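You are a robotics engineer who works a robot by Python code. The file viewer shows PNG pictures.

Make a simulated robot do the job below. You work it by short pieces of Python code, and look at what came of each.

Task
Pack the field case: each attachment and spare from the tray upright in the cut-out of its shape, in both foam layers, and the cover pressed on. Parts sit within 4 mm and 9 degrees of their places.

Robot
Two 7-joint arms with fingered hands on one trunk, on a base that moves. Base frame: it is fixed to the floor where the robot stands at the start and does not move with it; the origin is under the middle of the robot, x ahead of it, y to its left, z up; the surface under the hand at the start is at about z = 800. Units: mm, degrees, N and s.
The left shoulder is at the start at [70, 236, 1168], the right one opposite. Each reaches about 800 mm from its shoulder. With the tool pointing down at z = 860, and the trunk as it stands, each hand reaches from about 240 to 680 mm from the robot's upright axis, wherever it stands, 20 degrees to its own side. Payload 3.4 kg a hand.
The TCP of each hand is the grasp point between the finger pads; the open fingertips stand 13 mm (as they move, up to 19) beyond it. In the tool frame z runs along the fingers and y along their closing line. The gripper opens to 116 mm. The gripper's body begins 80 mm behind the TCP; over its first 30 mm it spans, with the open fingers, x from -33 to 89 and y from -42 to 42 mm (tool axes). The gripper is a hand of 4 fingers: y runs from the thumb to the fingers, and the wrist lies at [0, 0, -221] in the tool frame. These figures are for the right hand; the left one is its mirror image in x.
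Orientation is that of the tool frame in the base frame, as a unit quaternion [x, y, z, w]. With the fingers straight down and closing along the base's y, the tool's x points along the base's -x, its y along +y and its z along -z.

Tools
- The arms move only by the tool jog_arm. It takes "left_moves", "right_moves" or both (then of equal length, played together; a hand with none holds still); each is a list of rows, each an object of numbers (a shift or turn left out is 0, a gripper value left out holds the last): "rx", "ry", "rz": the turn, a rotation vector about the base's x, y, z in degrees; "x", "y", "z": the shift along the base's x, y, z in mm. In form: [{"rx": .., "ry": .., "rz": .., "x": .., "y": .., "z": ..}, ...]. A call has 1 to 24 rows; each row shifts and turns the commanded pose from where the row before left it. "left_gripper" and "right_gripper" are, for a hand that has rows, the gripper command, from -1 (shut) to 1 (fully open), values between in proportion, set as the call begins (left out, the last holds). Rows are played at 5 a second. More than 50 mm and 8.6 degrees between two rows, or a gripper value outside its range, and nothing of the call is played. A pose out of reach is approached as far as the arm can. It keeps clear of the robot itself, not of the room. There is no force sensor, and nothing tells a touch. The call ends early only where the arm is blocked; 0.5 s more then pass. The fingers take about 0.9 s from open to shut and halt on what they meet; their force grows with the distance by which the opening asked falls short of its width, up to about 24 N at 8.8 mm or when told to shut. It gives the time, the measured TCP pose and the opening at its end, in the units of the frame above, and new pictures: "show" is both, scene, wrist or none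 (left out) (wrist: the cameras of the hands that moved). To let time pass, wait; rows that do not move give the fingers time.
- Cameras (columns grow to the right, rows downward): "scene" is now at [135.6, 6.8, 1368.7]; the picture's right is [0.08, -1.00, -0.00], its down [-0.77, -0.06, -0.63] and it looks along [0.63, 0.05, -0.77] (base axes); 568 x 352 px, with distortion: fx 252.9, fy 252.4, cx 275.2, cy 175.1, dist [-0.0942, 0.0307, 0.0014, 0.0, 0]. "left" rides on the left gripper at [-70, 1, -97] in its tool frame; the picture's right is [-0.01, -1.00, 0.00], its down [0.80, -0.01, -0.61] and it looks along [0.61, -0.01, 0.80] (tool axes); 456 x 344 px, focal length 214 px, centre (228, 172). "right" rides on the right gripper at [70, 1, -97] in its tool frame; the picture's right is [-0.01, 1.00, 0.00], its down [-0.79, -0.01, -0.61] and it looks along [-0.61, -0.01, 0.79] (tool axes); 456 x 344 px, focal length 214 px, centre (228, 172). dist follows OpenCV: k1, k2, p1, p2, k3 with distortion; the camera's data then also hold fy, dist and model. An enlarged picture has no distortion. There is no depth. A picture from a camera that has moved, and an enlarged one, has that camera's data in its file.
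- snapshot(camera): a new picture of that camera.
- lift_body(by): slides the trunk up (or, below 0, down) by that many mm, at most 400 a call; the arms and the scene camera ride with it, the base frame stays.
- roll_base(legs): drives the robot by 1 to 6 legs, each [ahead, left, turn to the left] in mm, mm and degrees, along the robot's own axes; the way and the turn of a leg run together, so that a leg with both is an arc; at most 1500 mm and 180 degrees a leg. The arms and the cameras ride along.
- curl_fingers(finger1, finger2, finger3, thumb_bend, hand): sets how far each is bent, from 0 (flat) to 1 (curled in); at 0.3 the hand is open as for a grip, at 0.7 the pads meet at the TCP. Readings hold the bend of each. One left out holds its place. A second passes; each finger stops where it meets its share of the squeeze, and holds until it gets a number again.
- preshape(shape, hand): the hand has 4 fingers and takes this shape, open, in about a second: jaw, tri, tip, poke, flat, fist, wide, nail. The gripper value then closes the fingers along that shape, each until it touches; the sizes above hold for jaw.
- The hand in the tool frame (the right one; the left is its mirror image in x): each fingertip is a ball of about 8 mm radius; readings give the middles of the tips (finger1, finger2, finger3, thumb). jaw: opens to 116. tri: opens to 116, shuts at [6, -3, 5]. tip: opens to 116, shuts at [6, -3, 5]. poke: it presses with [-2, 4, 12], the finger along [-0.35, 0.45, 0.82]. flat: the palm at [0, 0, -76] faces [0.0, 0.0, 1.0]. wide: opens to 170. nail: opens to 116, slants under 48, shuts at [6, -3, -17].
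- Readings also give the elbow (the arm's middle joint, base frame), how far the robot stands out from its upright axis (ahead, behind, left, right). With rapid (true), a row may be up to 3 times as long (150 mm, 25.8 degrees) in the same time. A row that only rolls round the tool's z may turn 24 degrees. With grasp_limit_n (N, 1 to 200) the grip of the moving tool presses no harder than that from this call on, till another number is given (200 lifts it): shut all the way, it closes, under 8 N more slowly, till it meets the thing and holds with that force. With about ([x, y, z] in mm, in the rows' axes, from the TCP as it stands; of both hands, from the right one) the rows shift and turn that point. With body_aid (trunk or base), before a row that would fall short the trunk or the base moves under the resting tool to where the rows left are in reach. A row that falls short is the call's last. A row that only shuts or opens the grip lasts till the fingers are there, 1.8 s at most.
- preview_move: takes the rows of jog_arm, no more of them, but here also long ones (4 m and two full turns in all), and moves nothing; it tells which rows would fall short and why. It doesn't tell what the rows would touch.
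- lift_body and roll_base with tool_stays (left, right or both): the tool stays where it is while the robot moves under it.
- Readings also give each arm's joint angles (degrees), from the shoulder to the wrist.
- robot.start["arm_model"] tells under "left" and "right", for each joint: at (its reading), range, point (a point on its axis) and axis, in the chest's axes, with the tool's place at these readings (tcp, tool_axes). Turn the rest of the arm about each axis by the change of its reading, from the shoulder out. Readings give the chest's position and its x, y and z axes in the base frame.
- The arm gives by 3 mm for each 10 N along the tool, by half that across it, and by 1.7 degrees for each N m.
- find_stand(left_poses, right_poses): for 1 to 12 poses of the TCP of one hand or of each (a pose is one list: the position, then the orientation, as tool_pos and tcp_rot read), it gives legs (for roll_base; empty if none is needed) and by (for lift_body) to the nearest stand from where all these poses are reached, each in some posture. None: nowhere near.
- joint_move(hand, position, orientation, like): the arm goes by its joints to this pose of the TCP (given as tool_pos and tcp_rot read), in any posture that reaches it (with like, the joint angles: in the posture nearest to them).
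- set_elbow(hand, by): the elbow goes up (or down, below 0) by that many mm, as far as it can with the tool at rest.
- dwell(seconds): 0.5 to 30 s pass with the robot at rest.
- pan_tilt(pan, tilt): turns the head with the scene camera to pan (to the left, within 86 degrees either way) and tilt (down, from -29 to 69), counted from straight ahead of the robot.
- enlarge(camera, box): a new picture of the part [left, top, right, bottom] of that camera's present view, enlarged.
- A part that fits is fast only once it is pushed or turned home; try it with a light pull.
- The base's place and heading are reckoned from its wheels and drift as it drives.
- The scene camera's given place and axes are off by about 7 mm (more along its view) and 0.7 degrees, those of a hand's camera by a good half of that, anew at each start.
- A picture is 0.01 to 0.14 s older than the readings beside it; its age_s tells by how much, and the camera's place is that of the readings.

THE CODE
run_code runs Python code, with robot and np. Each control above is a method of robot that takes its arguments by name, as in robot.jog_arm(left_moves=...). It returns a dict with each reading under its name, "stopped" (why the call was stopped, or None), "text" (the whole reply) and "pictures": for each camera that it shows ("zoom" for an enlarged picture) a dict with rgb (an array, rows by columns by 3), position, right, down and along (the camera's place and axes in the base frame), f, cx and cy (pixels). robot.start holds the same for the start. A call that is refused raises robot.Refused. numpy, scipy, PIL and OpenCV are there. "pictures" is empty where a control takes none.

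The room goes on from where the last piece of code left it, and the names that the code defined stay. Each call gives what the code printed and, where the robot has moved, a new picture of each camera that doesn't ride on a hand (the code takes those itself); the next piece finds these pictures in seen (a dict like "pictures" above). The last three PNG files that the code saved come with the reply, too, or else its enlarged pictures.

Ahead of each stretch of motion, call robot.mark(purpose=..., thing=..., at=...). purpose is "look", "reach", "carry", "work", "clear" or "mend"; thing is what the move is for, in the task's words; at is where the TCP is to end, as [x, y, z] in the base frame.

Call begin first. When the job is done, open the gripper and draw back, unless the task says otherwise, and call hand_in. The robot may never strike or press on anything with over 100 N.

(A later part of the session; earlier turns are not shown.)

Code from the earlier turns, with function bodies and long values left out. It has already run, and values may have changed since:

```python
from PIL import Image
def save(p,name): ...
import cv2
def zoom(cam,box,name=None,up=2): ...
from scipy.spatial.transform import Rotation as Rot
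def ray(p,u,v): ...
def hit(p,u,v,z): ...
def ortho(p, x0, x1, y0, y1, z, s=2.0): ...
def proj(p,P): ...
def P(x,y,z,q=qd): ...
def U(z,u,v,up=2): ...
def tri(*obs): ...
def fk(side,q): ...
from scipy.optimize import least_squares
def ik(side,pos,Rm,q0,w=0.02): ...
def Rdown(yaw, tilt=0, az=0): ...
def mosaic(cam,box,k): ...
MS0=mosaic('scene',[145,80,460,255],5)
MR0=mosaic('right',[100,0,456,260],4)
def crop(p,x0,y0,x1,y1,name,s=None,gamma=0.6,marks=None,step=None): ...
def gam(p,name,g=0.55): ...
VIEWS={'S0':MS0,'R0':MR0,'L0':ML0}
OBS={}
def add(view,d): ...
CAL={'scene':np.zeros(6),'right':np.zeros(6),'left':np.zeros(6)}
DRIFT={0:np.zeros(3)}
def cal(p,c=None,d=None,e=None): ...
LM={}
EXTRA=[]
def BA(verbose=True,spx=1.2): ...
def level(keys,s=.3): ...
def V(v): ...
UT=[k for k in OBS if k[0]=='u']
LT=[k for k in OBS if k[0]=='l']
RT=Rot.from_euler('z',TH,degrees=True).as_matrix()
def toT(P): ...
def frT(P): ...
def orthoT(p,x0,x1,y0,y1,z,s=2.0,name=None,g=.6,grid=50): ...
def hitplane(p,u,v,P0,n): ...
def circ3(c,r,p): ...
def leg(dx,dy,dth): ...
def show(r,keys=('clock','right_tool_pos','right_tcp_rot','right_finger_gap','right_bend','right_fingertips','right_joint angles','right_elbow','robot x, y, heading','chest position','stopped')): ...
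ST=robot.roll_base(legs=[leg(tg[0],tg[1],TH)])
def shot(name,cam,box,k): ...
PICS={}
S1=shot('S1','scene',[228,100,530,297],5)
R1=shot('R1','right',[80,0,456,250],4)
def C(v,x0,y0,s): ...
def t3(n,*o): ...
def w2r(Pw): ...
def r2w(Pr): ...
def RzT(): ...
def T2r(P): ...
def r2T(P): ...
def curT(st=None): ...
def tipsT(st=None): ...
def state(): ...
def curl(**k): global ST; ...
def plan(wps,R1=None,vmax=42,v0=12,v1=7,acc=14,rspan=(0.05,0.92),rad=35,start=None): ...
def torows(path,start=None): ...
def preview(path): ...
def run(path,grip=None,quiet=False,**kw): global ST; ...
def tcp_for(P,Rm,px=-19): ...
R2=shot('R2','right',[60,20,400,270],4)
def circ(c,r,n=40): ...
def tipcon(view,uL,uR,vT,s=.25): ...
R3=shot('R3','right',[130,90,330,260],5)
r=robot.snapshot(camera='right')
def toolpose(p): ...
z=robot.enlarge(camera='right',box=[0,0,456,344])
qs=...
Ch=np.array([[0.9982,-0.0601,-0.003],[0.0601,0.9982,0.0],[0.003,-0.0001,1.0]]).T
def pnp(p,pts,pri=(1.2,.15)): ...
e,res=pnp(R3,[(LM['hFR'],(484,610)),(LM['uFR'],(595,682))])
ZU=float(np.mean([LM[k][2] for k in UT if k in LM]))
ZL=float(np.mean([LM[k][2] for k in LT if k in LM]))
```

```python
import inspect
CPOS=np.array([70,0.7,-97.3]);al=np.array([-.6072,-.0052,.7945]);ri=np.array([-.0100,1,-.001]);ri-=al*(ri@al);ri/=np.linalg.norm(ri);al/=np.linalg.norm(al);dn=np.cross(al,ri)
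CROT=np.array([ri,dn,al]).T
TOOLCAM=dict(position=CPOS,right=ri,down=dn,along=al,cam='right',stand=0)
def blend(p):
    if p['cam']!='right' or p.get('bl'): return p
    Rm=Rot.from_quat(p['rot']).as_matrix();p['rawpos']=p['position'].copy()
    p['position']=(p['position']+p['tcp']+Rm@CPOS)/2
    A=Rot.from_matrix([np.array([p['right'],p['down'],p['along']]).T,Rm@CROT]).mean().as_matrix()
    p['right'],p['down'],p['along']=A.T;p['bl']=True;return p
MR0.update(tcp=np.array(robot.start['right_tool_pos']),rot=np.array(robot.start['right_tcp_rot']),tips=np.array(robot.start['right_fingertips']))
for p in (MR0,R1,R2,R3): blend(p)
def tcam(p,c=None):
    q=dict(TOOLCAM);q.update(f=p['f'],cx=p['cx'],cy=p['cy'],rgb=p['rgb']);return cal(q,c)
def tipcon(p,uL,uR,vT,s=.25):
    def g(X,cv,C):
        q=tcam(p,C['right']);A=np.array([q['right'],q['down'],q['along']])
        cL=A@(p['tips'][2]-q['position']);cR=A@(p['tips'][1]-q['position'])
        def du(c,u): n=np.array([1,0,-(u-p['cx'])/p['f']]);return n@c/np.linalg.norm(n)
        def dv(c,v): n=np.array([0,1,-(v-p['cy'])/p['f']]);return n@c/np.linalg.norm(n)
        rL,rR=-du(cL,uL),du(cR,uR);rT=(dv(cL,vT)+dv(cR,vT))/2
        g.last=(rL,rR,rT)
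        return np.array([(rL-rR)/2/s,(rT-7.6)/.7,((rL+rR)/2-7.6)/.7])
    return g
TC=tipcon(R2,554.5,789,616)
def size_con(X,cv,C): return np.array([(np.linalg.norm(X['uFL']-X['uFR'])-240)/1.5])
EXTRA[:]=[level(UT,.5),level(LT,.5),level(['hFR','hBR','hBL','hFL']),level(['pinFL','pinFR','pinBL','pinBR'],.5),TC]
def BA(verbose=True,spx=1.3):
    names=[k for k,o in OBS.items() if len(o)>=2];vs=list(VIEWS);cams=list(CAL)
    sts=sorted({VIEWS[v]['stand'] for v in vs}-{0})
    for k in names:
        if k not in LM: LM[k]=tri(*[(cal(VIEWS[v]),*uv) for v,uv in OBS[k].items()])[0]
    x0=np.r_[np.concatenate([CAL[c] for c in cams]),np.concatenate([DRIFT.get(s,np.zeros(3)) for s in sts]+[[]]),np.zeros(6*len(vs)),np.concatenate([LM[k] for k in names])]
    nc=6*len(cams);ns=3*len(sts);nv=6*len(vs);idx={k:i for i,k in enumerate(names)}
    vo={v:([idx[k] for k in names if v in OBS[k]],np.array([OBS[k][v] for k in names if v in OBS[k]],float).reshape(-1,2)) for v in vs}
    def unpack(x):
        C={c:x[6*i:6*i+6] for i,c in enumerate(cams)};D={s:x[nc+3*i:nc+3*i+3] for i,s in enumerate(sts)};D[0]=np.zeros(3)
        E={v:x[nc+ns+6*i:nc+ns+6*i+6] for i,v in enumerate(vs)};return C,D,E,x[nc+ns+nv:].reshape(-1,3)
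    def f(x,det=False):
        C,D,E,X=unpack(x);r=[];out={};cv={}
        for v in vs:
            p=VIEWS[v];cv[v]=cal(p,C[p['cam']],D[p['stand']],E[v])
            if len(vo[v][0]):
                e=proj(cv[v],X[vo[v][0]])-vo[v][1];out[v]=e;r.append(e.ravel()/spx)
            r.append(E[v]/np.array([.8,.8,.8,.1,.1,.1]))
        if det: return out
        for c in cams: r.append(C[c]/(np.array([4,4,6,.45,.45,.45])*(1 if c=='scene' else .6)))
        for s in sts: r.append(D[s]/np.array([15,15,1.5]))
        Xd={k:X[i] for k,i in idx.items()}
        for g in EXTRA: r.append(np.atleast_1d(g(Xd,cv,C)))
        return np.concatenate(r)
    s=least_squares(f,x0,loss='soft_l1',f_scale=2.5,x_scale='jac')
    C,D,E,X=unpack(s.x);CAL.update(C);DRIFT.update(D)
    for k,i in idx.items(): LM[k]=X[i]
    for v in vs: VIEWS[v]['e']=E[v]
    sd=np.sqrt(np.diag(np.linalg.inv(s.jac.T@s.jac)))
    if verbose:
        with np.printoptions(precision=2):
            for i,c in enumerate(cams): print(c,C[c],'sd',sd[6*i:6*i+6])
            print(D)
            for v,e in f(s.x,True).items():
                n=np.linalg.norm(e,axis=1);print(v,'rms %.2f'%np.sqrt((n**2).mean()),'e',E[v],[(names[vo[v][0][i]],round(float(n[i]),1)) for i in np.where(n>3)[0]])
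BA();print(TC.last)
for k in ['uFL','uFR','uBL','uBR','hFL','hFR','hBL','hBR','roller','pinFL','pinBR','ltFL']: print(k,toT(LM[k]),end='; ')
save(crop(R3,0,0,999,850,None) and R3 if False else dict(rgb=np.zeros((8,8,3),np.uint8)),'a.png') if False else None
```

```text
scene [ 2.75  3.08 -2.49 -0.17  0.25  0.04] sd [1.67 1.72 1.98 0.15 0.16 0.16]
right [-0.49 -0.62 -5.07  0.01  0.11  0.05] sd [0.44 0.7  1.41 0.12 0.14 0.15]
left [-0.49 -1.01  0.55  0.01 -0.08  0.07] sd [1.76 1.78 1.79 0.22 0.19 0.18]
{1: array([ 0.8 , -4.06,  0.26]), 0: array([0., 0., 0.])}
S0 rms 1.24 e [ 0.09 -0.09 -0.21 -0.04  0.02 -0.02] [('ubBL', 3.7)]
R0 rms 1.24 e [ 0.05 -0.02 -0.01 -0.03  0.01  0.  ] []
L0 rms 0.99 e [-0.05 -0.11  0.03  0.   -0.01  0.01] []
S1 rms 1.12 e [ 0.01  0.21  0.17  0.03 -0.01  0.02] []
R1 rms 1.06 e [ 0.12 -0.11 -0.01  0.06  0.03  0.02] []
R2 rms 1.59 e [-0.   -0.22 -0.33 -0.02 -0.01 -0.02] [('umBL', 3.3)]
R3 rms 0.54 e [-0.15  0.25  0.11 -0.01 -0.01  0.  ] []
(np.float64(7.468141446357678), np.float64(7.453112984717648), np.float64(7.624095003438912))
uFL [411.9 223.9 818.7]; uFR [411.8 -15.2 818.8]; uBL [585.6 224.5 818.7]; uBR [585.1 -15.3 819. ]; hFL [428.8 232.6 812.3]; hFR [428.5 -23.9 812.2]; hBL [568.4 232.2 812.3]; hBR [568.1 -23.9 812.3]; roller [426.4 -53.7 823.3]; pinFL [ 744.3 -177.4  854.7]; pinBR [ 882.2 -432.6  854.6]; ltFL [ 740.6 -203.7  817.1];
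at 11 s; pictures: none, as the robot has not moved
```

```python
def ngon(n,R): return np.array([[R*np.sin(t),R*np.cos(t)] for t in np.arange(n)*2*np.pi/n])
def rect(a,b): return np.array([[a/2,b/2],[a/2,-b/2],[-a/2,-b/2],[-a/2,b/2]])
def inset(P,d):
    P=np.asarray(P,float);c=P.mean(0);n=len(P);Ls=[]
    for i in range(n):
        a,b=P[i],P[(i+1)%n];t=(b-a)/np.linalg.norm(b-a);m=np.array([-t[1],t[0]])
        if m@(c-a)<0:m=-m
        Ls.append((m,m@a+d))
    return np.array([np.linalg.solve([Ls[i-1][0],Ls[i][0]],[Ls[i-1][1],Ls[i][1]]) for i in range(n)])
UP=dict(c=np.array([498.5,104.5,818.8]),yaw=0.,depth=9.,ch=(1.2,1.5),cuts=dict(
 sw_far=ngon(12,20)+[58,80],battery=rect(33,63)+[58,0],servo=rect(23,43)+[58,-80],roller=ngon(12,15)+[0,80],beacon=ngon(8,12)+[0,-80],
 hex=ngon(6,19.8)+[-58,80],motor=rect(25,57)+[-58,0],sw_near=ngon(12,20)+[-58,-80]),filled=set())
def L2T(Ly,P,dz=0):
    P=np.atleast_2d(P);c,s=np.cos(np.radians(Ly['yaw'])),np.sin(np.radians(Ly['yaw']))
    return np.c_[Ly['c'][0]+c*P[:,0]-s*P[:,1],Ly['c'][1]+s*P[:,0]+c*P[:,1],np.full(len(P),Ly['c'][2]+dz)]
def polys(Ly,k):
    P=Ly['cuts'][k];I=inset(P,Ly['ch'][0]);return [L2T(Ly,P),L2T(Ly,I,-Ly['ch'][1]),L2T(Ly,I,-Ly['depth'])]
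from scipy.ndimage import map_coordinates,gaussian_filter
def yel(p):
    if 'Y' not in p:
        im=p['rgb'].astype(np.float32);Y=np.minimum(im[...,0],im[...,1]*1.5)-im[...,2];p['Y']=gaussian_filter(Y,.8);p['G']=gaussian_filter(im,(1,1,0))
    return p['Y']
def samples(q,Ly,rng,keys=None,step=1.5):
    Y=yel(q);H,W=Y.shape;out=[]
    for k in keys or Ly['cuts']:
        if k in Ly['filled']: continue
        Ps=polys(Ly,k)
        if min(((frT(P)-q['position'])@q['along']).min() for P in Ps)<30: continue
        us=[proj(q,frT(P)).astype(np.float32) for P in Ps]
        for j,P in enumerate(Ps):
            cen=us[j].mean(0)
            for i in range(len(P)):
                a,b=P[i],P[(i+1)%len(P)];Ln=np.linalg.norm(b-a);m=max(1,int(Ln/step))
                t=us[j][(i+1)%len(P)]-us[j][i];t=t/np.linalg.norm(t);nr=np.array([t[1],-t[0]])
                if nr@(us[j][i]-cen)<0:nr=-nr
                for f_ in (np.arange(m)+.5)/m:
                    if min(f_,1-f_)*Ln<.9: continue
                    X=a+(b-a)*f_;u=proj(q,frT(X))[0]
                    if not(rng+6<u[0]<W-rng-6 and rng+6<u[1]<H-rng-6): continue
                    if any(cv2.pointPolygonTest(us[l],(float(u[0]),float(u[1])),True)<0 for l in range(3) if l!=j): continue
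                    s=np.arange(-rng-4,rng+4.01,.5);pp=u+s[:,None]*nr;y=map_coordinates(Y,[pp[:,1],pp[:,0]],order=1)
                    g=y[:-8]-y[8:];i0=int(np.argmax(g))
                    if i0<2 or i0>len(g)-3 or g[i0]<28 or y[i0+8]>.4*y[i0]: continue
                    w=np.maximum(g[max(0,i0-4):i0+5]-.6*g[i0],0);off=(s[4:-4][max(0,i0-4):i0+5]*w).sum()/w.sum()
                    uo=(u+(off+4)*nr).round().astype(int).clip(0,[W-1,H-1]);col=q['G'][uo[1],uo[0]]
                    if col.max()>95 or col[1]-col[0]>10: continue
                    ui=(u+(off-3)*nr).round().astype(int).clip(0,[W-1,H-1]);ci=q['G'][ui[1],ui[0]]
                    if ci[1]<.55*ci[0]: continue
                    out.append((k,j,i,f_,X,nr,u+off*nr))
    return out
def loc(p,Ly,keys=None,pri=(1.5,.15),rngs=(22,10,5),e0=None,verbose=True,pts=None):
    yel(p);e=np.zeros(6) if e0 is None else e0
    for rng in rngs:
        S=samples(cal(p,e=e),Ly,rng,keys)
        if len(S)<6 and not pts: print('too few',len(S));return e,S
        X=frT(np.array([s[4] for s in S]).reshape(-1,3));N=np.array([s[5] for s in S]).reshape(-1,2);Uo=np.array([s[6] for s in S]).reshape(-1,2)
        def f(e):
            q=cal(p,e=e);r=[((proj(q,X)-Uo)*N).sum(1)/2.5 if len(S) else [],e[:3]/pri[0],e[3:]/pri[1]]
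            if pts: r.append((proj(q,frT(np.array([a for a,_ in pts])))-np.array([b for _,b in pts])).ravel()/1.5)
            return np.concatenate(r)
        e=least_squares(f,e,loss='cauchy',f_scale=max(.6,rng/10)).x
    r=f(e)[:len(S)]*2.5
    if verbose:
        with np.printoptions(precision=2): print('loc n',len(S),'med|r| %.2f'%np.median(np.abs(r)),'e',e,{k:sum(s[0]==k for s in S) for k in {s[0] for s in S}})
    p['e']=e;return e,S
def fitmodel(Ly,ps,free_depth=True,pri=.7):
    """refine each edge's offset, depth, and per-view pose"""
    for it in range(2):
        SS=[loc(p,Ly,e0=p.get('e'),rngs=(7,4),verbose=False) for p in ps];ks=list(Ly['cuts']);base={k:Ly['cuts'][k].copy() for k in ks};d0=Ly['depth']
        def setp(x):
            for n,k in enumerate(ks):
                a=x[4*n:4*n+4];c=base[k].mean(0);ext=np.ptp(base[k],axis=0)/2
                Ly['cuts'][k]=c+a[:2]+(base[k]-c)*(1+a[2:]/ext)
            Ly['depth']=d0+x[4*len(ks)]
        def f(x):
            setp(x);PP={k:polys(Ly,k) for k in ks};r=[x[:4*len(ks)]/pri,x[4*len(ks):4*len(ks)+1]/2]
            for n,(p,(e,S)) in enumerate(zip(ps,SS)):
                e=x[4*len(ks)+1+6*n:4*len(ks)+7+6*n]
                X=np.array([PP[k][j][i]*(1-f_)+PP[k][j][(i+1)%len(PP[k][j])]*f_ for k,j,i,f_,*_ in S])
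                r+=[((proj(cal(p,e=e),frT(X))-np.array([s[6] for s in S]))*np.array([s[5] for s in S])).sum(1)/2,e[:3]/.8,e[3:]/.1]
            return np.concatenate(r)
        s=least_squares(f,np.r_[np.zeros(4*len(ks)+1),np.concatenate([e for e,_ in SS])],loss='cauchy',f_scale=.6);setp(s.x)
        for n,p in enumerate(ps): p['e']=s.x[4*len(ks)+1+6*n:4*len(ks)+7+6*n]
    print('depth',Ly['depth'])
    for k in ks: print(k,np.round(Ly['cuts'][k].mean(0),2),np.round(np.ptp(Ly['cuts'][k],axis=0),2))
    with np.printoptions(precision=2): print([p['e'] for p in ps])
import copy
UP2=copy.deepcopy(UP)
for p in (R1,R2,R3,MR0,S1,MS0): loc(p,UP2,rngs=(8,4))
fitmodel(UP2,[R1,R2,R3,MR0,S1,MS0])
q=cal(R2,e=R2['e']);crop(R2,500,650,800,1000,'a.png',marks=[proj(q,frT(P)) for k in ('sw_near','motor') for P in polys(UP2,k)]);
```

```text
loc n 105 med|r| 0.30 e [ 0.95  0.11 -0.27 -0.01  0.02  0.04] {'roller': 14, 'servo': 10, 'sw_far': 28, 'battery': 53}
loc n 140 med|r| 0.49 e [ 0.18 -1.64 -0.53 -0.33 -0.02  0.  ] {'motor': 62, 'servo': 41, 'sw_near': 37}
loc n 35 med|r| 0.18 e [ 0.08 -3.69 -0.42 -1.1   0.    0.  ] {'sw_near': 35}
loc n 368 med|r| 0.98 e [-1.85 -2.27  1.42 -0.27  0.39  0.1 ] {'battery': 76, 'motor': 63, 'servo': 66, 'roller': 20, 'hex': 46, 'sw_far': 41, 'beacon': 20, 'sw_near': 36}
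loc n 285 med|r| 0.82 e [-0.04  7.25 -0.54  0.67 -0.02  0.01] {'battery': 88, 'motor': 53, 'servo': 17, 'roller': 15, 'hex': 45, 'sw_far': 35, 'sw_near': 32}
loc n 407 med|r| 0.67 e [ 0.05  8.46  0.54  0.68  0.01 -0.06] {'battery': 97, 'motor': 78, 'servo': 58, 'roller': 21, 'hex': 52, 'sw_far': 43, 'beacon': 19, 'sw_near': 39}
depth 9.330999400278094
sw_far [58.2 79.9] [39.1 39.2]
battery [58.1 -0.2] [31.9 61.9]
servo [ 58.  -80.2] [21.9 41.9]
roller [ 0.2 80. ] [28.8 28.8]
beacon [  0.1 -80.1] [22.4 22.7]
hex [-57.8  80.2] [34. 39.]
motor [-57.8   0. ] [23.9 55.7]
sw_near [-58. -80.] [39.3 39.1]
[array([ 0.27, -0.17, -0.06,  0.02,  0.05, -0.01]), array([ 0.08, -0.14,  0.37, -0.03,  0.03,  0.01]), array([-0.  ,  0.48,  0.05, -0.01,  0.01,  0.  ]), array([ 0.  , -0.  , -0.32, -0.05,  0.06, -0.02]), array([-0.08,  0.04,  0.12,  0.04,  0.02,  0.07]), array([ 0.38,  0.3 , -0.45, -0.01,  0.04, -0.02])]
at 11 s; pictures: a.png
```

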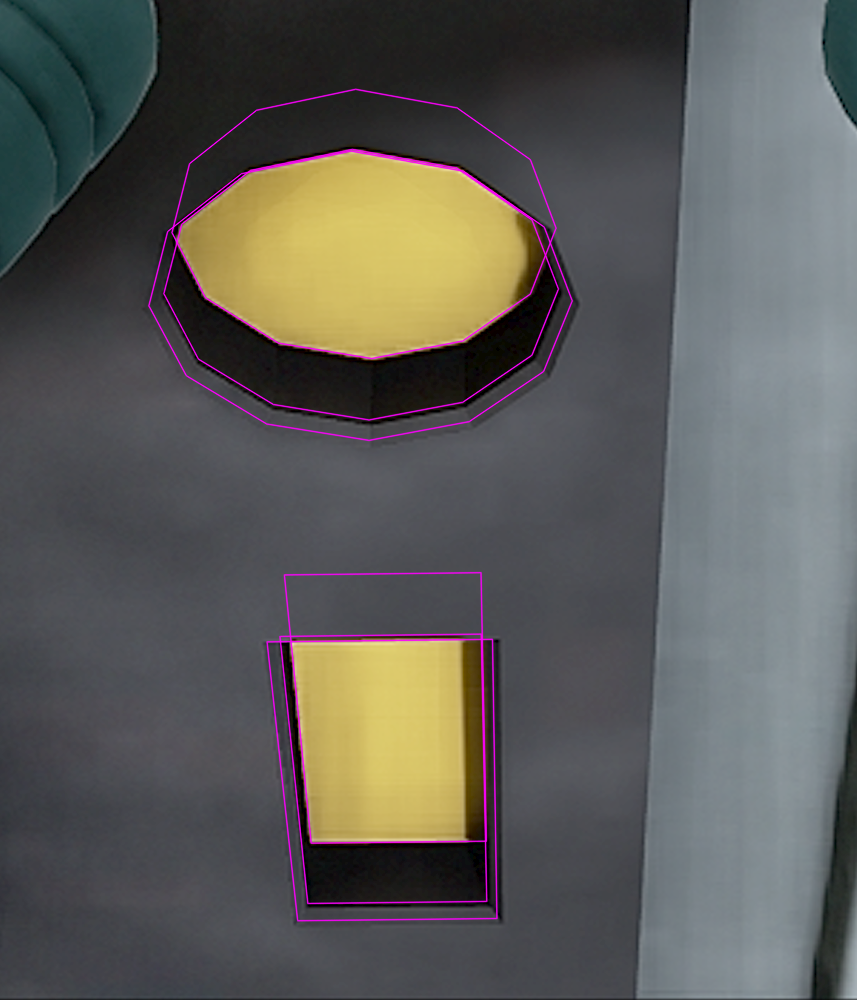

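```python
UP=UP2
def vtool(p):
    """tool pose in the table frame as seen by the hand camera"""
    q=cal(p,e=p.get('e'));t=tcam(p)
    A=np.array([q['right'],q['down'],q['along']]).T;B=np.array([t['right'],t['down'],t['along']]).T
    Rw=A@B.T;return toT(q['position']-Rw@t['position']),RT.T@Rw
def azof(Rm): return float(np.degrees(np.arctan2(Rm[1,0],Rm[0,0])))
_shot=shot
def shot(name,cam,box,k): return blend(_shot(name,cam,box,k))
def blank(*n):
    pass
pt,Rt=vtool(R3);top=toT(hit(cal(R3,e=R3['e']),493,517,823.3));print(pt,azof(Rt),top)
HELD=dict(bot=Rt.T@(np.r_[top[:2],804.2]-pt),top=Rt.T@(top-pt));print(HELD)
def cutc(Ly,k): return L2T(Ly,Ly['cuts'][k].mean(0))[0]
Rp=Rdown(-90);tgt=cutc(UP,'roller')+[0,0,6]-Rp@HELD['bot'];print(tgt)
p0,_=curT()
robot.mark(purpose='carry',thing='roller to its cut-out in the upper layer',at=T2r(tgt-[0,0,9]).tolist())
path=plan([p0+[0,0,55],np.r_[tgt[:2],p0[2]+58],tgt],Rp,v0=8,v1=4,acc=12,rad=30)
run(path)
P1=shot('P1','right',[70,40,390,270],4);loc(P1,UP,pri=(1,.1));pt,Rt=vtool(P1);print(pt,azof(Rt),np.degrees(Rt[:2,2]))
def hcirc(p,c,r): 
    return proj(tcam(p),np.array([[c[0]+r*np.cos(t),c[1]+r*np.sin(t),c[2]] for t in np.linspace(0,6.283,40)]))
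def cutmarks(p,Ly,keys=None,which=(0,2)):
    q=cal(p,e=p.get('e'));return [proj(q,frT(polys(Ly,k)[j])) for k in keys or Ly['cuts'] for j in which if ((frT(polys(Ly,k)[0])-q['position'])@q['along']).min()>30]
crop(P1,200,250,1080,850,'a.png',marks=cutmarks(P1,UP)+[hcirc(P1,HELD['bot'],11),proj(tcam(P1),HELD['top'])]);
print('bottom at',pt+Rt@HELD['bot'],'cut',cutc(UP,'roller'))
```

```text
[427.3 -73.  822.1] -89.52728353934249 [427.1 -53.3 823.3]
{'bot': array([-19.8,   0.2,  17.8]), 'top': array([-19.8,   0.1,  -1.3])}
[498.9 164.6 842.6]
t 13.8 tcp [499.9 164.7 842.3] az -90.1 zaxis [-0.2 -0.3] gap 160.7 bend [0.06, 0.62, 0.63, 0.07] stopped None
 tips tool [[19.6, 88.1, -8.3], [-18.8, 17.6, 6.8], [-18.9, -16.7, 6.6], [18.2, -88.0, -8.0]] q [74.3, 34.6, -91.3, 108.6, -105.6, 84.7, 75.5]
 err [ 1.   0.  -0.3] [-0.2  0.2 -0.1]
loc n 112 med|r| 0.50 e [ 1.43 -1.2   0.49 -0.8  -0.16  0.01] {'motor': 24, 'battery': 27, 'roller': 6, 'hex': 24, 'sw_far': 31}
[499.4 165.7 842.2] -90.24028917055662 [-0.1  0.5]
bottom at [499.2 185.7 824.6] cut [498.7 184.5 818.8]
at 14 s; pictures: scene, a.png
```

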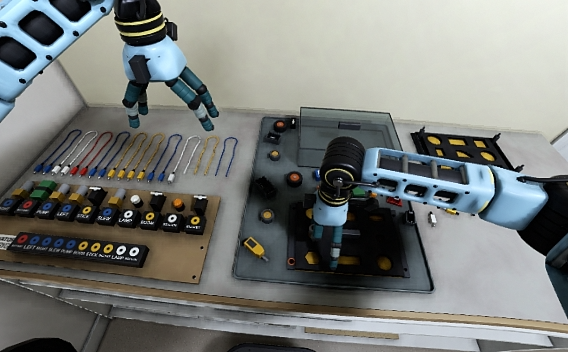

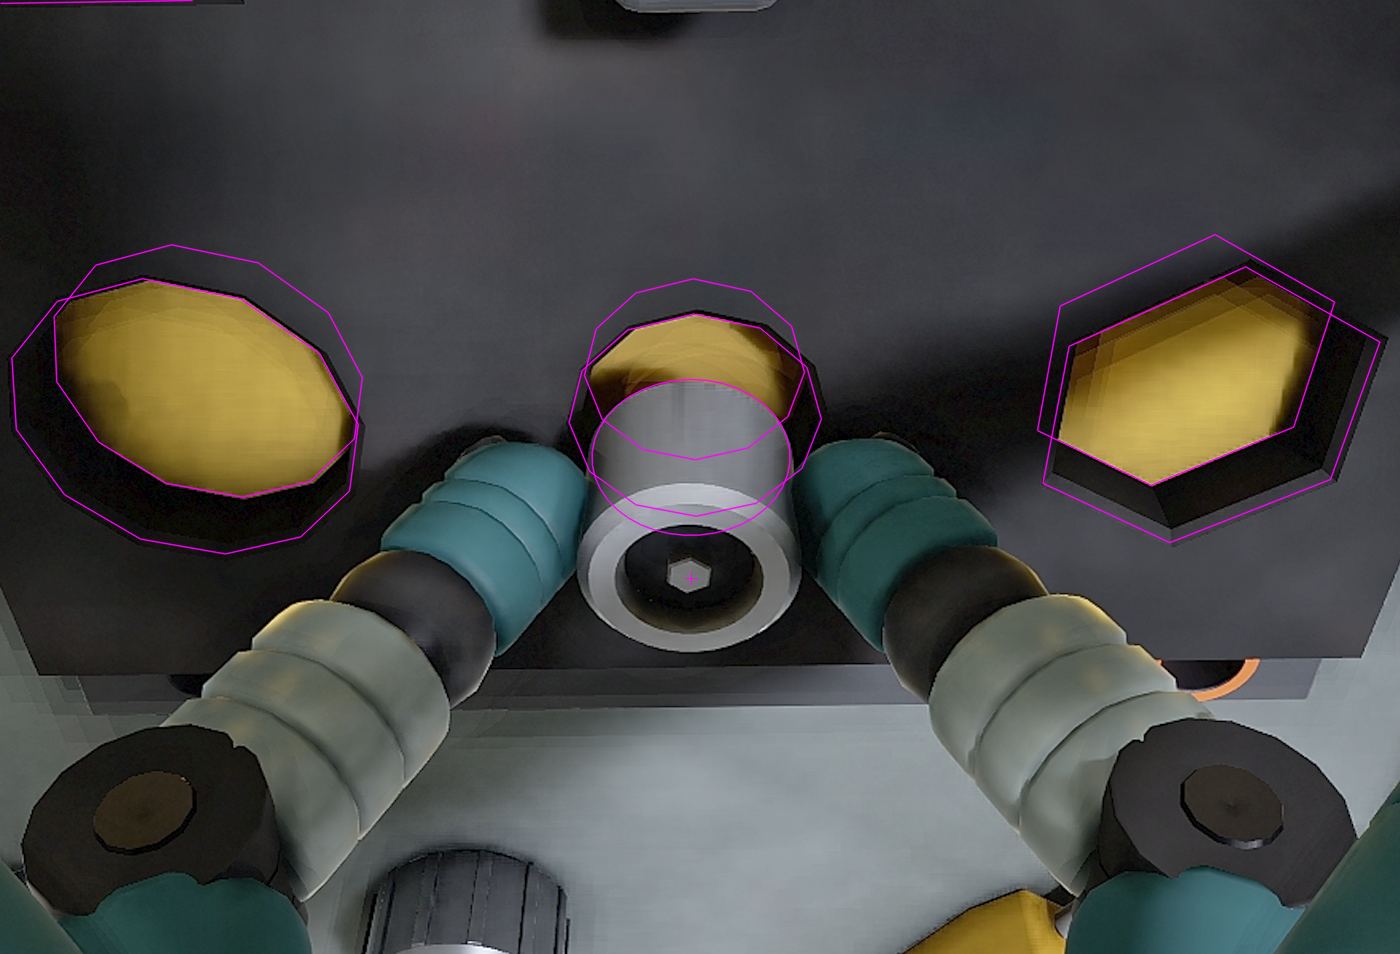

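```python
def nudge(d,dyaw=0,rv=None,about=None,lat=(.8,1,1),vert=(.3,.75,1),quiet=False):
    """small relative move in table axes; sideways part first. about: point (table axes, from the TCP) that the turn keeps"""
    p0,R0=curT();d=np.array(d,float);rv=np.radians([0,0,dyaw]) if rv is None else np.array(rv);path=[]
    for a,b in zip(lat,vert):
        Rr=Rot.from_rotvec(rv*a).as_matrix();o=np.zeros(3) if about is None else np.array(about)-Rr@np.array(about)
        path.append((p0+[d[0]*a,d[1]*a,d[2]*b]+o,Rr@R0))
    run(path,quiet=quiet)
nudge([-.5,-.8,-9])
curl(finger2=0.6,finger3=0.6)
P2=shot('P2','right',[130,90,330,260],4);crop(P2,0,0,800,680,'a.png',s=1.2);
```

```text
t 14.8 tcp [498.6 164.4 834.9] az -90.1 zaxis [-0.2 -0.2] gap 160.7 bend [0.05, 0.62, 0.63, 0.07] stopped None
 tips tool [[19.6, 88.1, -8.3], [-18.8, 17.6, 6.8], [-18.9, -16.7, 6.6], [18.2, -88.0, -8.0]] q [73.5, 34.8, -91.8, 108.3, -106.5, 83.8, 75.3]
 err [-0.8  0.5  1.6] [ 0.1 -0.1 -0. ]
t 16.1 tcp [497.5 165.9 833.6] az -90.3 zaxis [-0.2 -0.1] gap 160.7 bend [0.06, 0.62, 0.61, 0.07] stopped None
 tips tool [[19.6, 88.1, -8.3], [-19.4, 18.5, 7.7], [-19.6, -19.9, 6.7], [18.2, -88.0, -8.0]] q [73.5, 34.7, -91.8, 108.3, -106.3, 83.8, 75.2]
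at 16 s; pictures: scene, a.png
```

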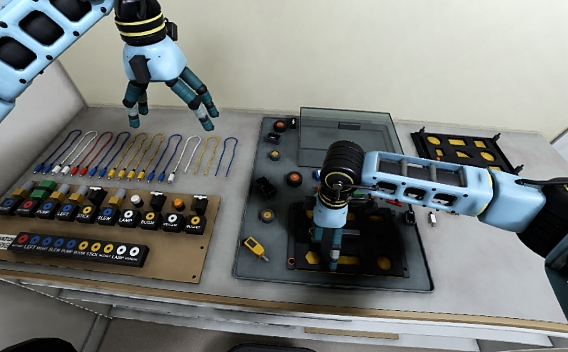

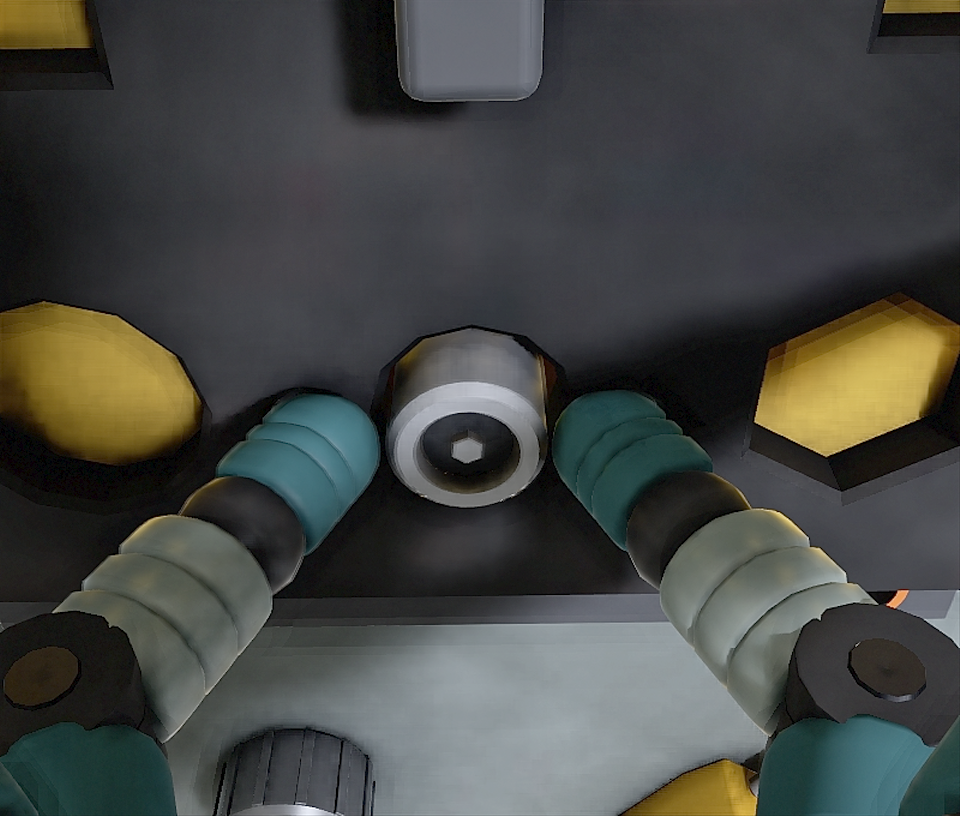

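```python
ZT=804.2
OB={} # name:(kind,cx,cy,z0,z1,a,b,yaw)  box: a along yaw dir
def box(n,cx,cy,z1,a,b,yaw=0,z0=800): OB[n]=('b',cx,cy,z0,z1,a/2,b/2,yaw)
def cyl(n,cx,cy,z1,d,z0=800): OB[n]=('c',cx,cy,z0,z1,d/2,0,0)
box('tray',655,140,ZT,560,430);box('upper',498.5,104.5,818.8,174,240);box('strips',498.5,104.5,812.3,172,272);box('handle',498.5,104.5,840,14,52)
box('cover',814,84.5,881,191,288);box('covhandle',814,84.5,902,14,60)
box('battery',686,148,824,27,58,11);box('motor',689,-20.5,823,20,51,-14);cyl('hex',684.5,39,824,27);cyl('hexb',684.5,39,813,34);cyl('beacon',625,23,827,17)
box('compactor',634,65,827,30,32,5);box('compplate',633.5,65,809,37,38,5);box('ripper',622.5,163.5,828,27,14,16);box('red',619.5,-36.5,828,22,19,-15);box('redplate',618,-36,812,24,42,-15)
box('narrow',560,-60,827,32,22,-8);cyl('wheelA',661.5,235,825,42);cyl('wheelB',886,292,825,42);cyl('sw1',749,297,823,33);cyl('sw2',538,297.5,823,33)
box('wide',625,313,830,57,31,43);box('medium',818,299,830,30,40,-15);box('hammer',450,316,829,66,22,50);box('servo',897,249,828,37,17,0);cyl('roller',498.7,184.5,829,22)
box('wall',1065,0,2000,200,3000)
def sdist(o,P):
    k,cx,cy,z0,z1,a,b,yaw=o;d=P[:,:2]-[cx,cy];dz=np.abs(P[:,2]-(z0+z1)/2)-(z1-z0)/2
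    if k=='c': Q=np.c_[np.linalg.norm(d,axis=1)-a,dz]
    else:
        c,s=np.cos(np.radians(yaw)),np.sin(np.radians(yaw));Q=np.c_[np.abs(d@[c,s])-a,np.abs(d@[-s,c])-b,dz]
    return np.linalg.norm(np.maximum(Q,0),axis=1)+np.minimum(Q.max(1),0)
FT=np.array([[8,6,19,-10,37,-40],[17,6.7,27,-10,40,-41],[27,5,34,-12.5,43.5,-43],[66,5,63.5,-16.5,57,-49],[88,-8,79,-26,61,-54]],float)
def hand(ya,yi,px=-19):
    S=[];names=[]
    for x,y,nm in ((px,ya,'act'),(-px,yi,'idle')):
        v=[np.interp(y,FT[:,0],FT[:,i]) for i in range(6)];ch=[(v[0],v[1],8.3),(v[2],v[3],9.5),(v[4],v[5],13.5),(28.5,-80,13)]
        for sg in (1,-1):
            for a,b in zip(ch[:-1],ch[1:]):
                for t in np.linspace(0,1,6):
                    m=np.array(a)*(1-t)+np.array(b)*t;S.append([x,sg*m[0],m[1],m[2]]);names.append(nm+'+-'[sg<0])
    for x in (-25,0,25):
        for y in (-34,0,34): S.append([x,y,-85,9]);names.append('body')
    for x in (58,80):
        for y in (-14,14): S.append([x,y,-89,9]);names.append('cam')
    return np.array(S,float),names
def clear(pos,Rm,ya,yi=88,px=-19,skip=(),n=4,pr=True):
    S,nm=hand(ya,yi,px);P=np.asarray(pos)+S[:,:3]@Rm.T;res=[]
    for k,o in OB.items():
        if k in skip: continue
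        d=sdist(o,P)-S[:,3];i=d.argmin();res.append((round(float(d[i]),1),k,nm[i]))
    res.sort()
    if pr: print(res[:n])
    return res
def gtcp(xy,ztip,Rm,px=-19): return np.array([xy[0],xy[1],ztip])-Rm@[px,0,6.7]
print('beacon');Rm=Rdown(-135);clear(gtcp((625,23),819,Rm),Rm,24,skip=['beacon'])
print('motor')
for az,tl in ((-194,0),(-194,8),(-194,12)):
    Rm=Rdown(az,tl,az+180);clear(gtcp((689,-20.5),818,Rm),Rm,37,skip=['motor','beacon'])
print('hex');Rm=Rdown(-180);clear(gtcp((684.5,39),819.5,Rm),Rm,27,skip=['motor','beacon','hex'])
print('battery')
for az,tl in ((-169,0),(-169,8)):
    Rm=Rdown(az,tl,az+180);clear(gtcp((686,148),818.5,Rm),Rm,42,skip=['motor','beacon','hex','battery'])
Image.fromarray(np.zeros((4,4,3),np.uint8)).save('a.png')
```

```text
beacon
[(6.4, 'compactor', 'act+'), (6.6, 'compplate', 'act+'), (6.6, 'upper', 'idle+'), (7.7, 'tray', 'act+')]
motor
[(3.9, 'hexb', 'act+'), (4.0, 'hex', 'act+'), (4.6, 'cover', 'act+'), (7.2, 'tray', 'act+')]
[(3.1, 'hex', 'act+'), (3.7, 'hexb', 'act+'), (7.2, 'tray', 'act+'), (11.6, 'cover', 'act+')]
[(2.6, 'hex', 'act+'), (3.7, 'hexb', 'act+'), (7.2, 'tray', 'act+'), (11.7, 'compactor', 'idle+')]
hex
[(4.6, 'hexb', 'act-'), (8.7, 'tray', 'act+'), (11.0, 'red', 'idle-'), (20.5, 'cover', 'act+')]
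battery
[(4.3, 'wheelA', 'idle+'), (7.7, 'tray', 'act+'), (8.3, 'compactor', 'idle-'), (9.7, 'cover', 'act-')]
[(3.3, 'wheelA', 'idle+'), (5.2, 'compactor', 'idle-'), (7.7, 'tray', 'act+'), (8.8, 'hexb', 'idle-')]
at 16 s; pictures: none, as the robot has not moved
```

```python
UP['filled'].add('roller')
def pathclear(path,ya,yi=88,px=-19,skip=()):
    pts=[curT()]+path;res=[]
    for (a,Ra),(b,Rb) in zip(pts[:-1],pts[1:]):
        for t in (.5,1): res.append(clear(a+(b-a)*t,Rb,ya,yi,px,skip,pr=False)[0])
    print('path clearance',[r[0] for r in res][::2],min(res[4:]))
Rg=Rdown(-135);hov=gtcp((625,23),819+26,Rg);p0,_=curT()
robot.mark(purpose='reach',thing='beacon on the tray',at=T2r(hov-[0,0,26]).tolist())
path=plan([p0+[0,0,45],hov+[0,0,28],hov],Rg,v0=7,v1=4,acc=12,rad=28,rspan=(.15,.9));pathclear(path,22);run(path)
H=shot('H2','right',[70,10,390,250],4);loc(H,UP,pri=(1,.1));pt,Rt=vtool(H);print(pt,azof(Rt))
q=cal(H,e=H['e']);crop(H,0,0,1280,960,'a.png',s=1,marks=cutmarks(H,UP,which=(0,))+[proj(q,circ((625,23,ZT),8.5)),proj(q,frT([625,23,827]))]);
```

```text
path clearance [1.7, 7.0, 22.4, 34.3, 29.0, 40.2, 39.2, 38.6, 31.9, 22.3, 16.2] (14.9, 'beacon', 'act+')
t 18.9 tcp [611.4   7.2 851.5] az -134.8 zaxis [ 0.  -0.1] gap 160.7 bend [0.06, 0.6, 0.63, 0.07] stopped None
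 tips tool [[19.6, 88.1, -8.3], [-19.4, 23.0, 5.3], [-18.1, -16.7, 7.2], [18.2, -88.0, -8.0]] q [74.7, 47.1, -85.4, 87.4, -100.4, 82.9, 85.8]
 err [-0.2 -2.3 -0.2] [-0.1 -0.1  0.2]
loc n 97 med|r| 0.21 e [ 0.36  0.27 -0.03 -0.08  0.02  0.02] {'servo': 39, 'beacon': 3, 'battery': 55}
[612.    7.4 852.1] -134.87314130750755
at 19 s; pictures: scene, a.png
```

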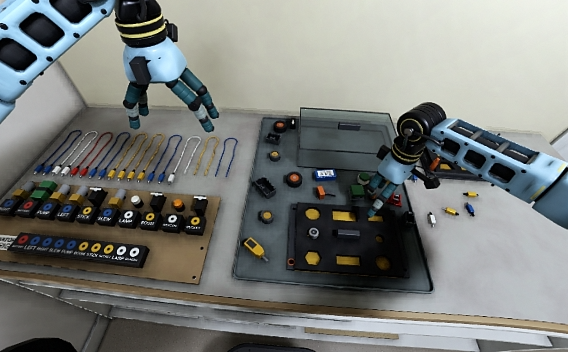

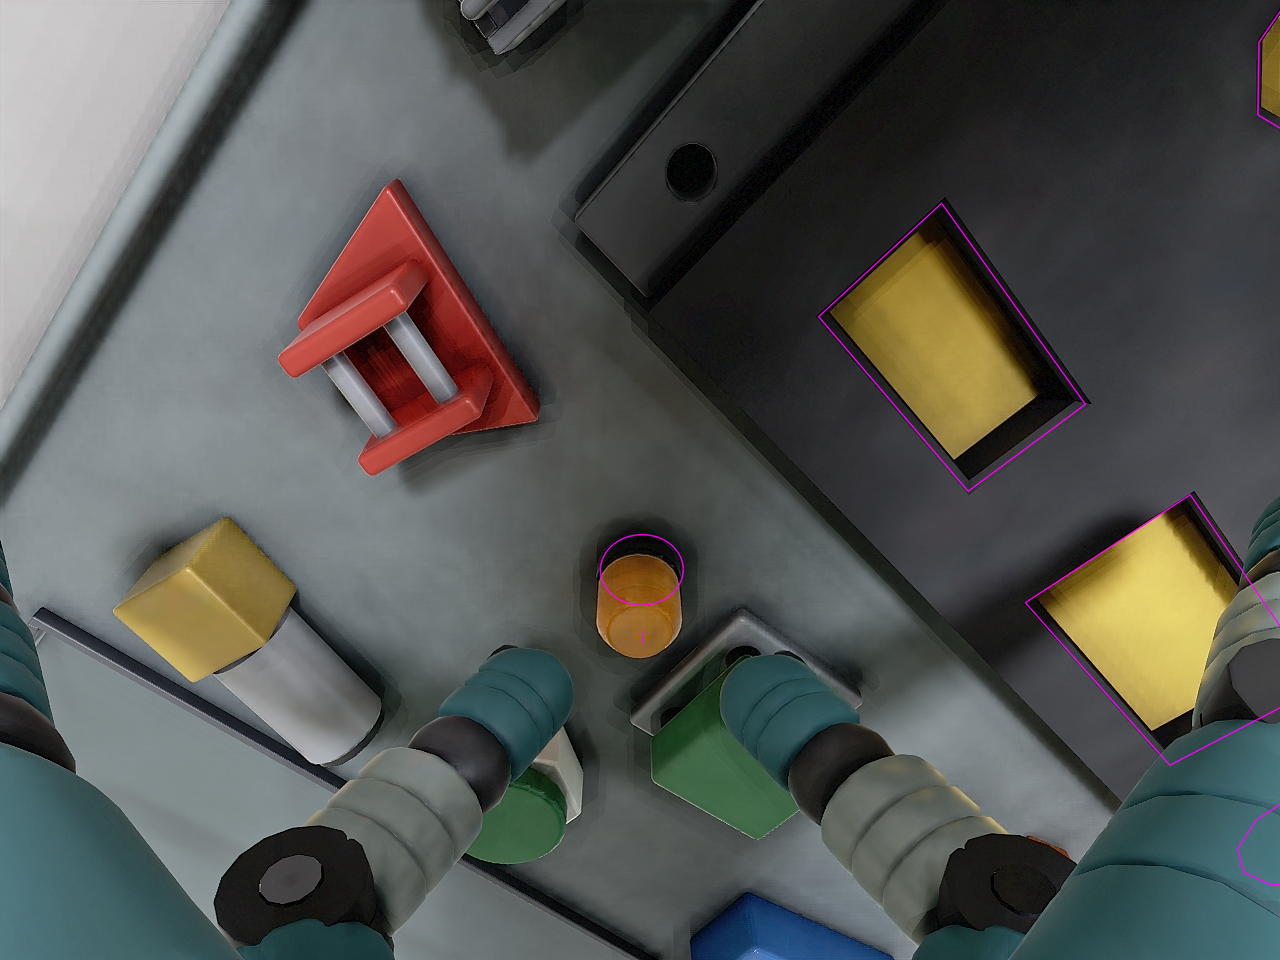

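```python
print(toT(hit(q,638,630,827)),toT(hit(q,642,570,ZT)))
zs=zoom('scene',[285,195,365,250],'b.png')
curl(finger2=0.6,finger3=0.6)
def descend(target,Rm=None,p=None,n=4):
    """from the camera-measured tool pose straight to target (table frame)"""
    pt,Rt=vtool(p);p0,R0=curT();d=np.array(target)-pt
    rv=np.zeros(3) if Rm is None else Rot.from_matrix(Rm@Rt.T).as_rotvec()*[0,0,1]
    print('shift',d,'turn',np.degrees(rv))
    nudge(d,rv=rv,lat=(.7,1,1,1),vert=(.25,.62,.88,1))
bx=(toT(hit(q,638,630,827))[:2]+toT(hit(q,642,570,ZT))[:2])/2
descend(gtcp(bx,819.3,Rg),Rg,H)
G=shot('G2','right',[130,90,330,260],4);crop(G,0,0,800,680,'a.png',s=1.2);
```

```text
[624.5  21.3 827. ] [624.8  23.  804.2]
t 19.8 tcp [611.4   7.2 851.4] az -134.8 zaxis [ 0.1 -0.2] gap 160.7 bend [0.05, 0.6, 0.6, 0.07] stopped None
 tips tool [[19.6, 88.1, -8.3], [-19.4, 23.0, 5.3], [-19.4, -23.1, 5.0], [18.2, -88.0, -8.0]] q [74.7, 47.1, -85.4, 87.5, -100.4, 82.9, 85.9]
shift [ -0.7   1.3 -26.1] turn [ 0.   0.  -0.1]
t 21.0 tcp [612.2   8.6 828. ] az -134.8 zaxis [ 0.  -0.1] gap 160.7 bend [0.06, 0.6, 0.6, 0.07] stopped None
 tips tool [[19.6, 88.1, -8.3], [-19.4, 23.0, 5.3], [-18.7, -23.4, 4.4], [18.2, -88.0, -8.0]] q [72.3, 45.8, -86.3, 85.4, -101.9, 80.1, 85.5]
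 err [1.6 0.1 2.7] [0.1 0.1 0.1]
at 21 s; pictures: scene, b.png, a.png
```

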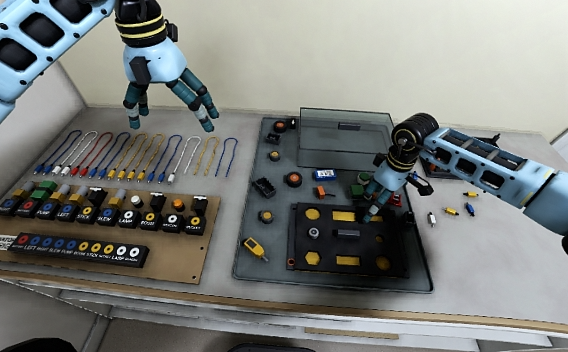

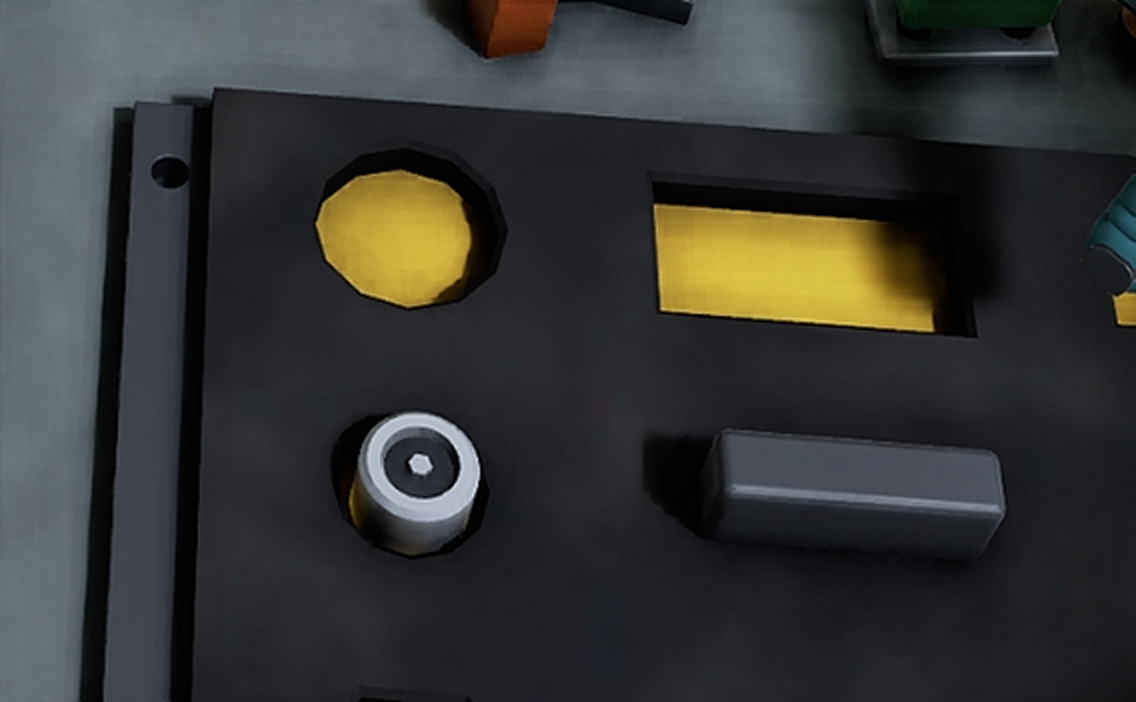

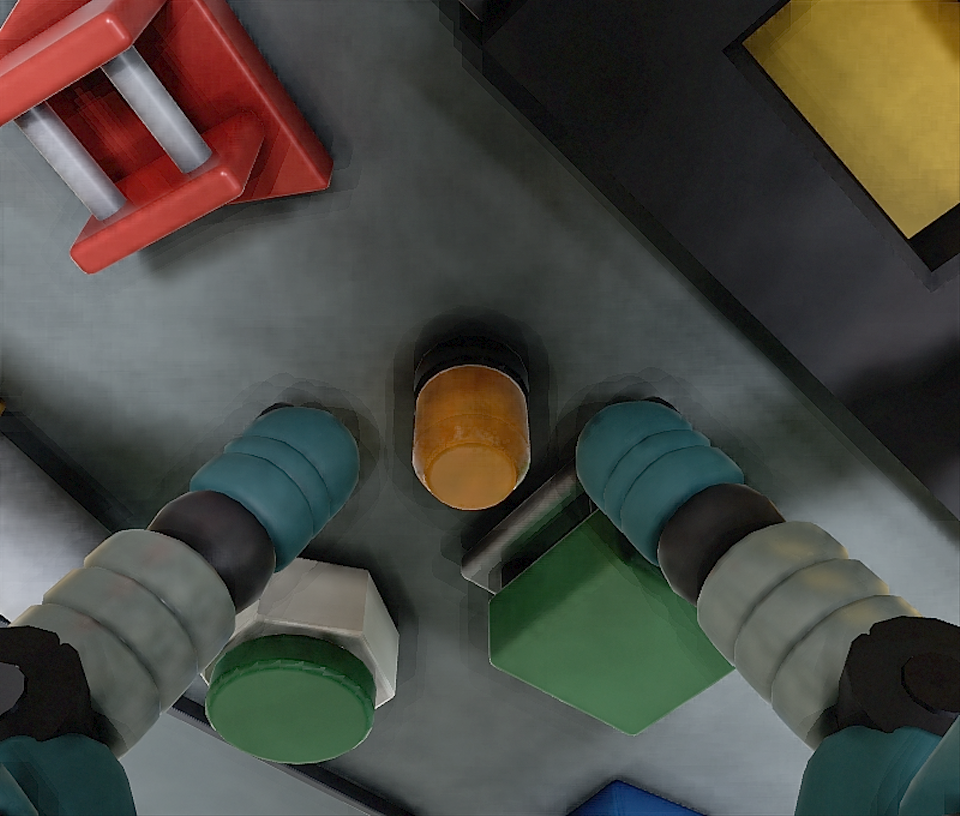

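```python
G=shot('G2','right',[100,20,430,250],4);loc(G,UP,pri=(1,.1));pt,Rt=vtool(G);print(pt,azof(Rt),'cam reading',r2T(G['rawpos']-Rot.from_quat(G['rot']).as_matrix()@CPOS))
qg=cal(G,e=G['e']);u=(472/1.2+30*4,477/1.2+70*4)
print(tri((qg,*u),(q,638,630),(V('R1'),260+586/2.295,190+541/2.295),(V('S1'),400+793/2.593,340+352/2.593)))
top=toT(tri((qg,*u),(q,638,630),(V('R1'),260+586/2.295,190+541/2.295),(V('S1'),400+793/2.593,340+352/2.593))[0]);print(top,'in tool',Rt.T@(top-pt))
crop(G,380,480,660,760,'a.png',s=3,marks=[proj(qg,circ((top[0],top[1],z),r)) for z,r in ((ZT,8.5),(top[2],6))]);
```

```text
loc n 83 med|r| 0.34 e [ 1.27 -0.31  0.21 -0.03  0.01  0.03] {'servo': 39, 'sw_far': 2, 'beacon': 6, 'battery': 36}
[612.3   9.3 827.2] -134.8697422754913 cam reading [614.2   8.6 827.1]
(array([625.4, -17.2, 826.3]), array([0.2, 0.4, 0.3, 0.7]))
[625.2  22.1 826.3] in tool [-18.2  -0.2   0.8]
at 21 s; pictures: a.png
```

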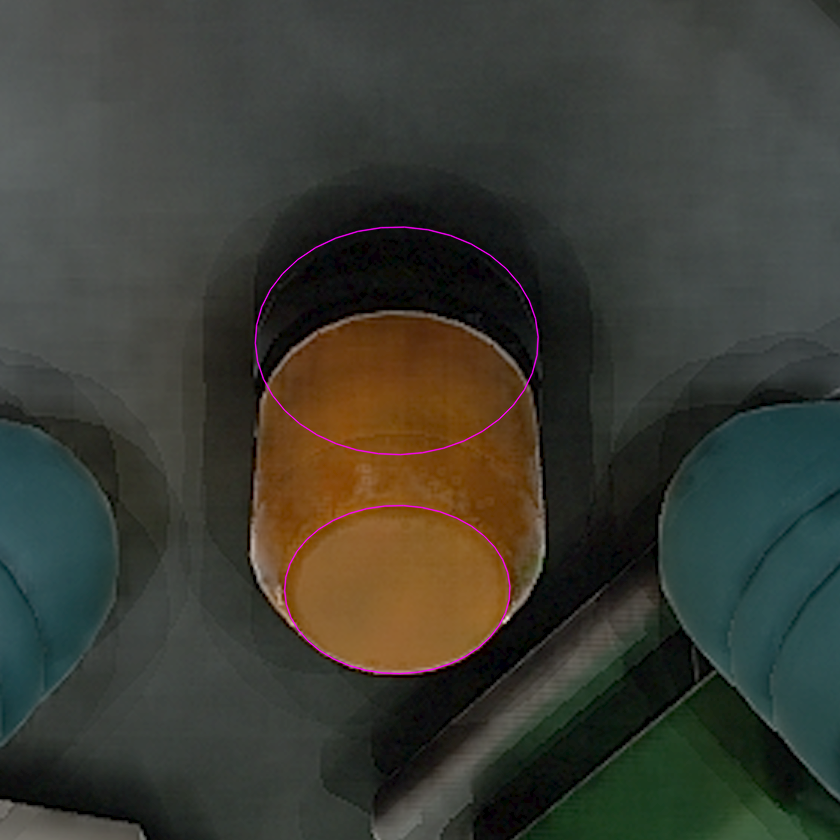

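```python
nudge([-.5,-.5,-2.6],lat=(1,),vert=(1,),quiet=True)
curl(finger2=0.72,finger3=0.72)
G=shot('G2b','right',[100,20,430,250],4);loc(G,UP,pri=(1,.1));pt,Rt=vtool(G);print(pt)
HELD=dict(bot=Rt.T@(np.r_[top[:2],ZT]-pt),top=Rt.T@(top-pt));print(HELD)
crop(G,330,450,710,760,'a.png',s=2.5,marks=[hcirc(G,HELD['bot'],8.5),hcirc(G,HELD['top'],6)]);
```

```text
t 22.5 tcp [611.   8. 824.] az -134.8 zaxis [ 0.2 -0.2] gap 160.7 bend [0.06, 0.66, 0.66, 0.07] stopped None
 tips tool [[19.6, 88.1, -8.3], [-19.3, 13.2, 6.5], [-19.2, -13.6, 5.6], [18.2, -88.0, -8.0]] q [72.0, 45.9, -86.4, 85.5, -102.1, 79.6, 85.6]
loc n 78 med|r| 0.33 e [ 0.66 -0.38  0.66 -0.19 -0.02  0.04] {'servo': 40, 'sw_far': 3, 'beacon': 5, 'battery': 30}
[611.3   9.1 823.3]
{'bot': array([-18.9,  -0.7,  19.2]), 'top': array([-19. ,  -0.8,  -3. ])}
at 23 s; pictures: scene, a.png
```

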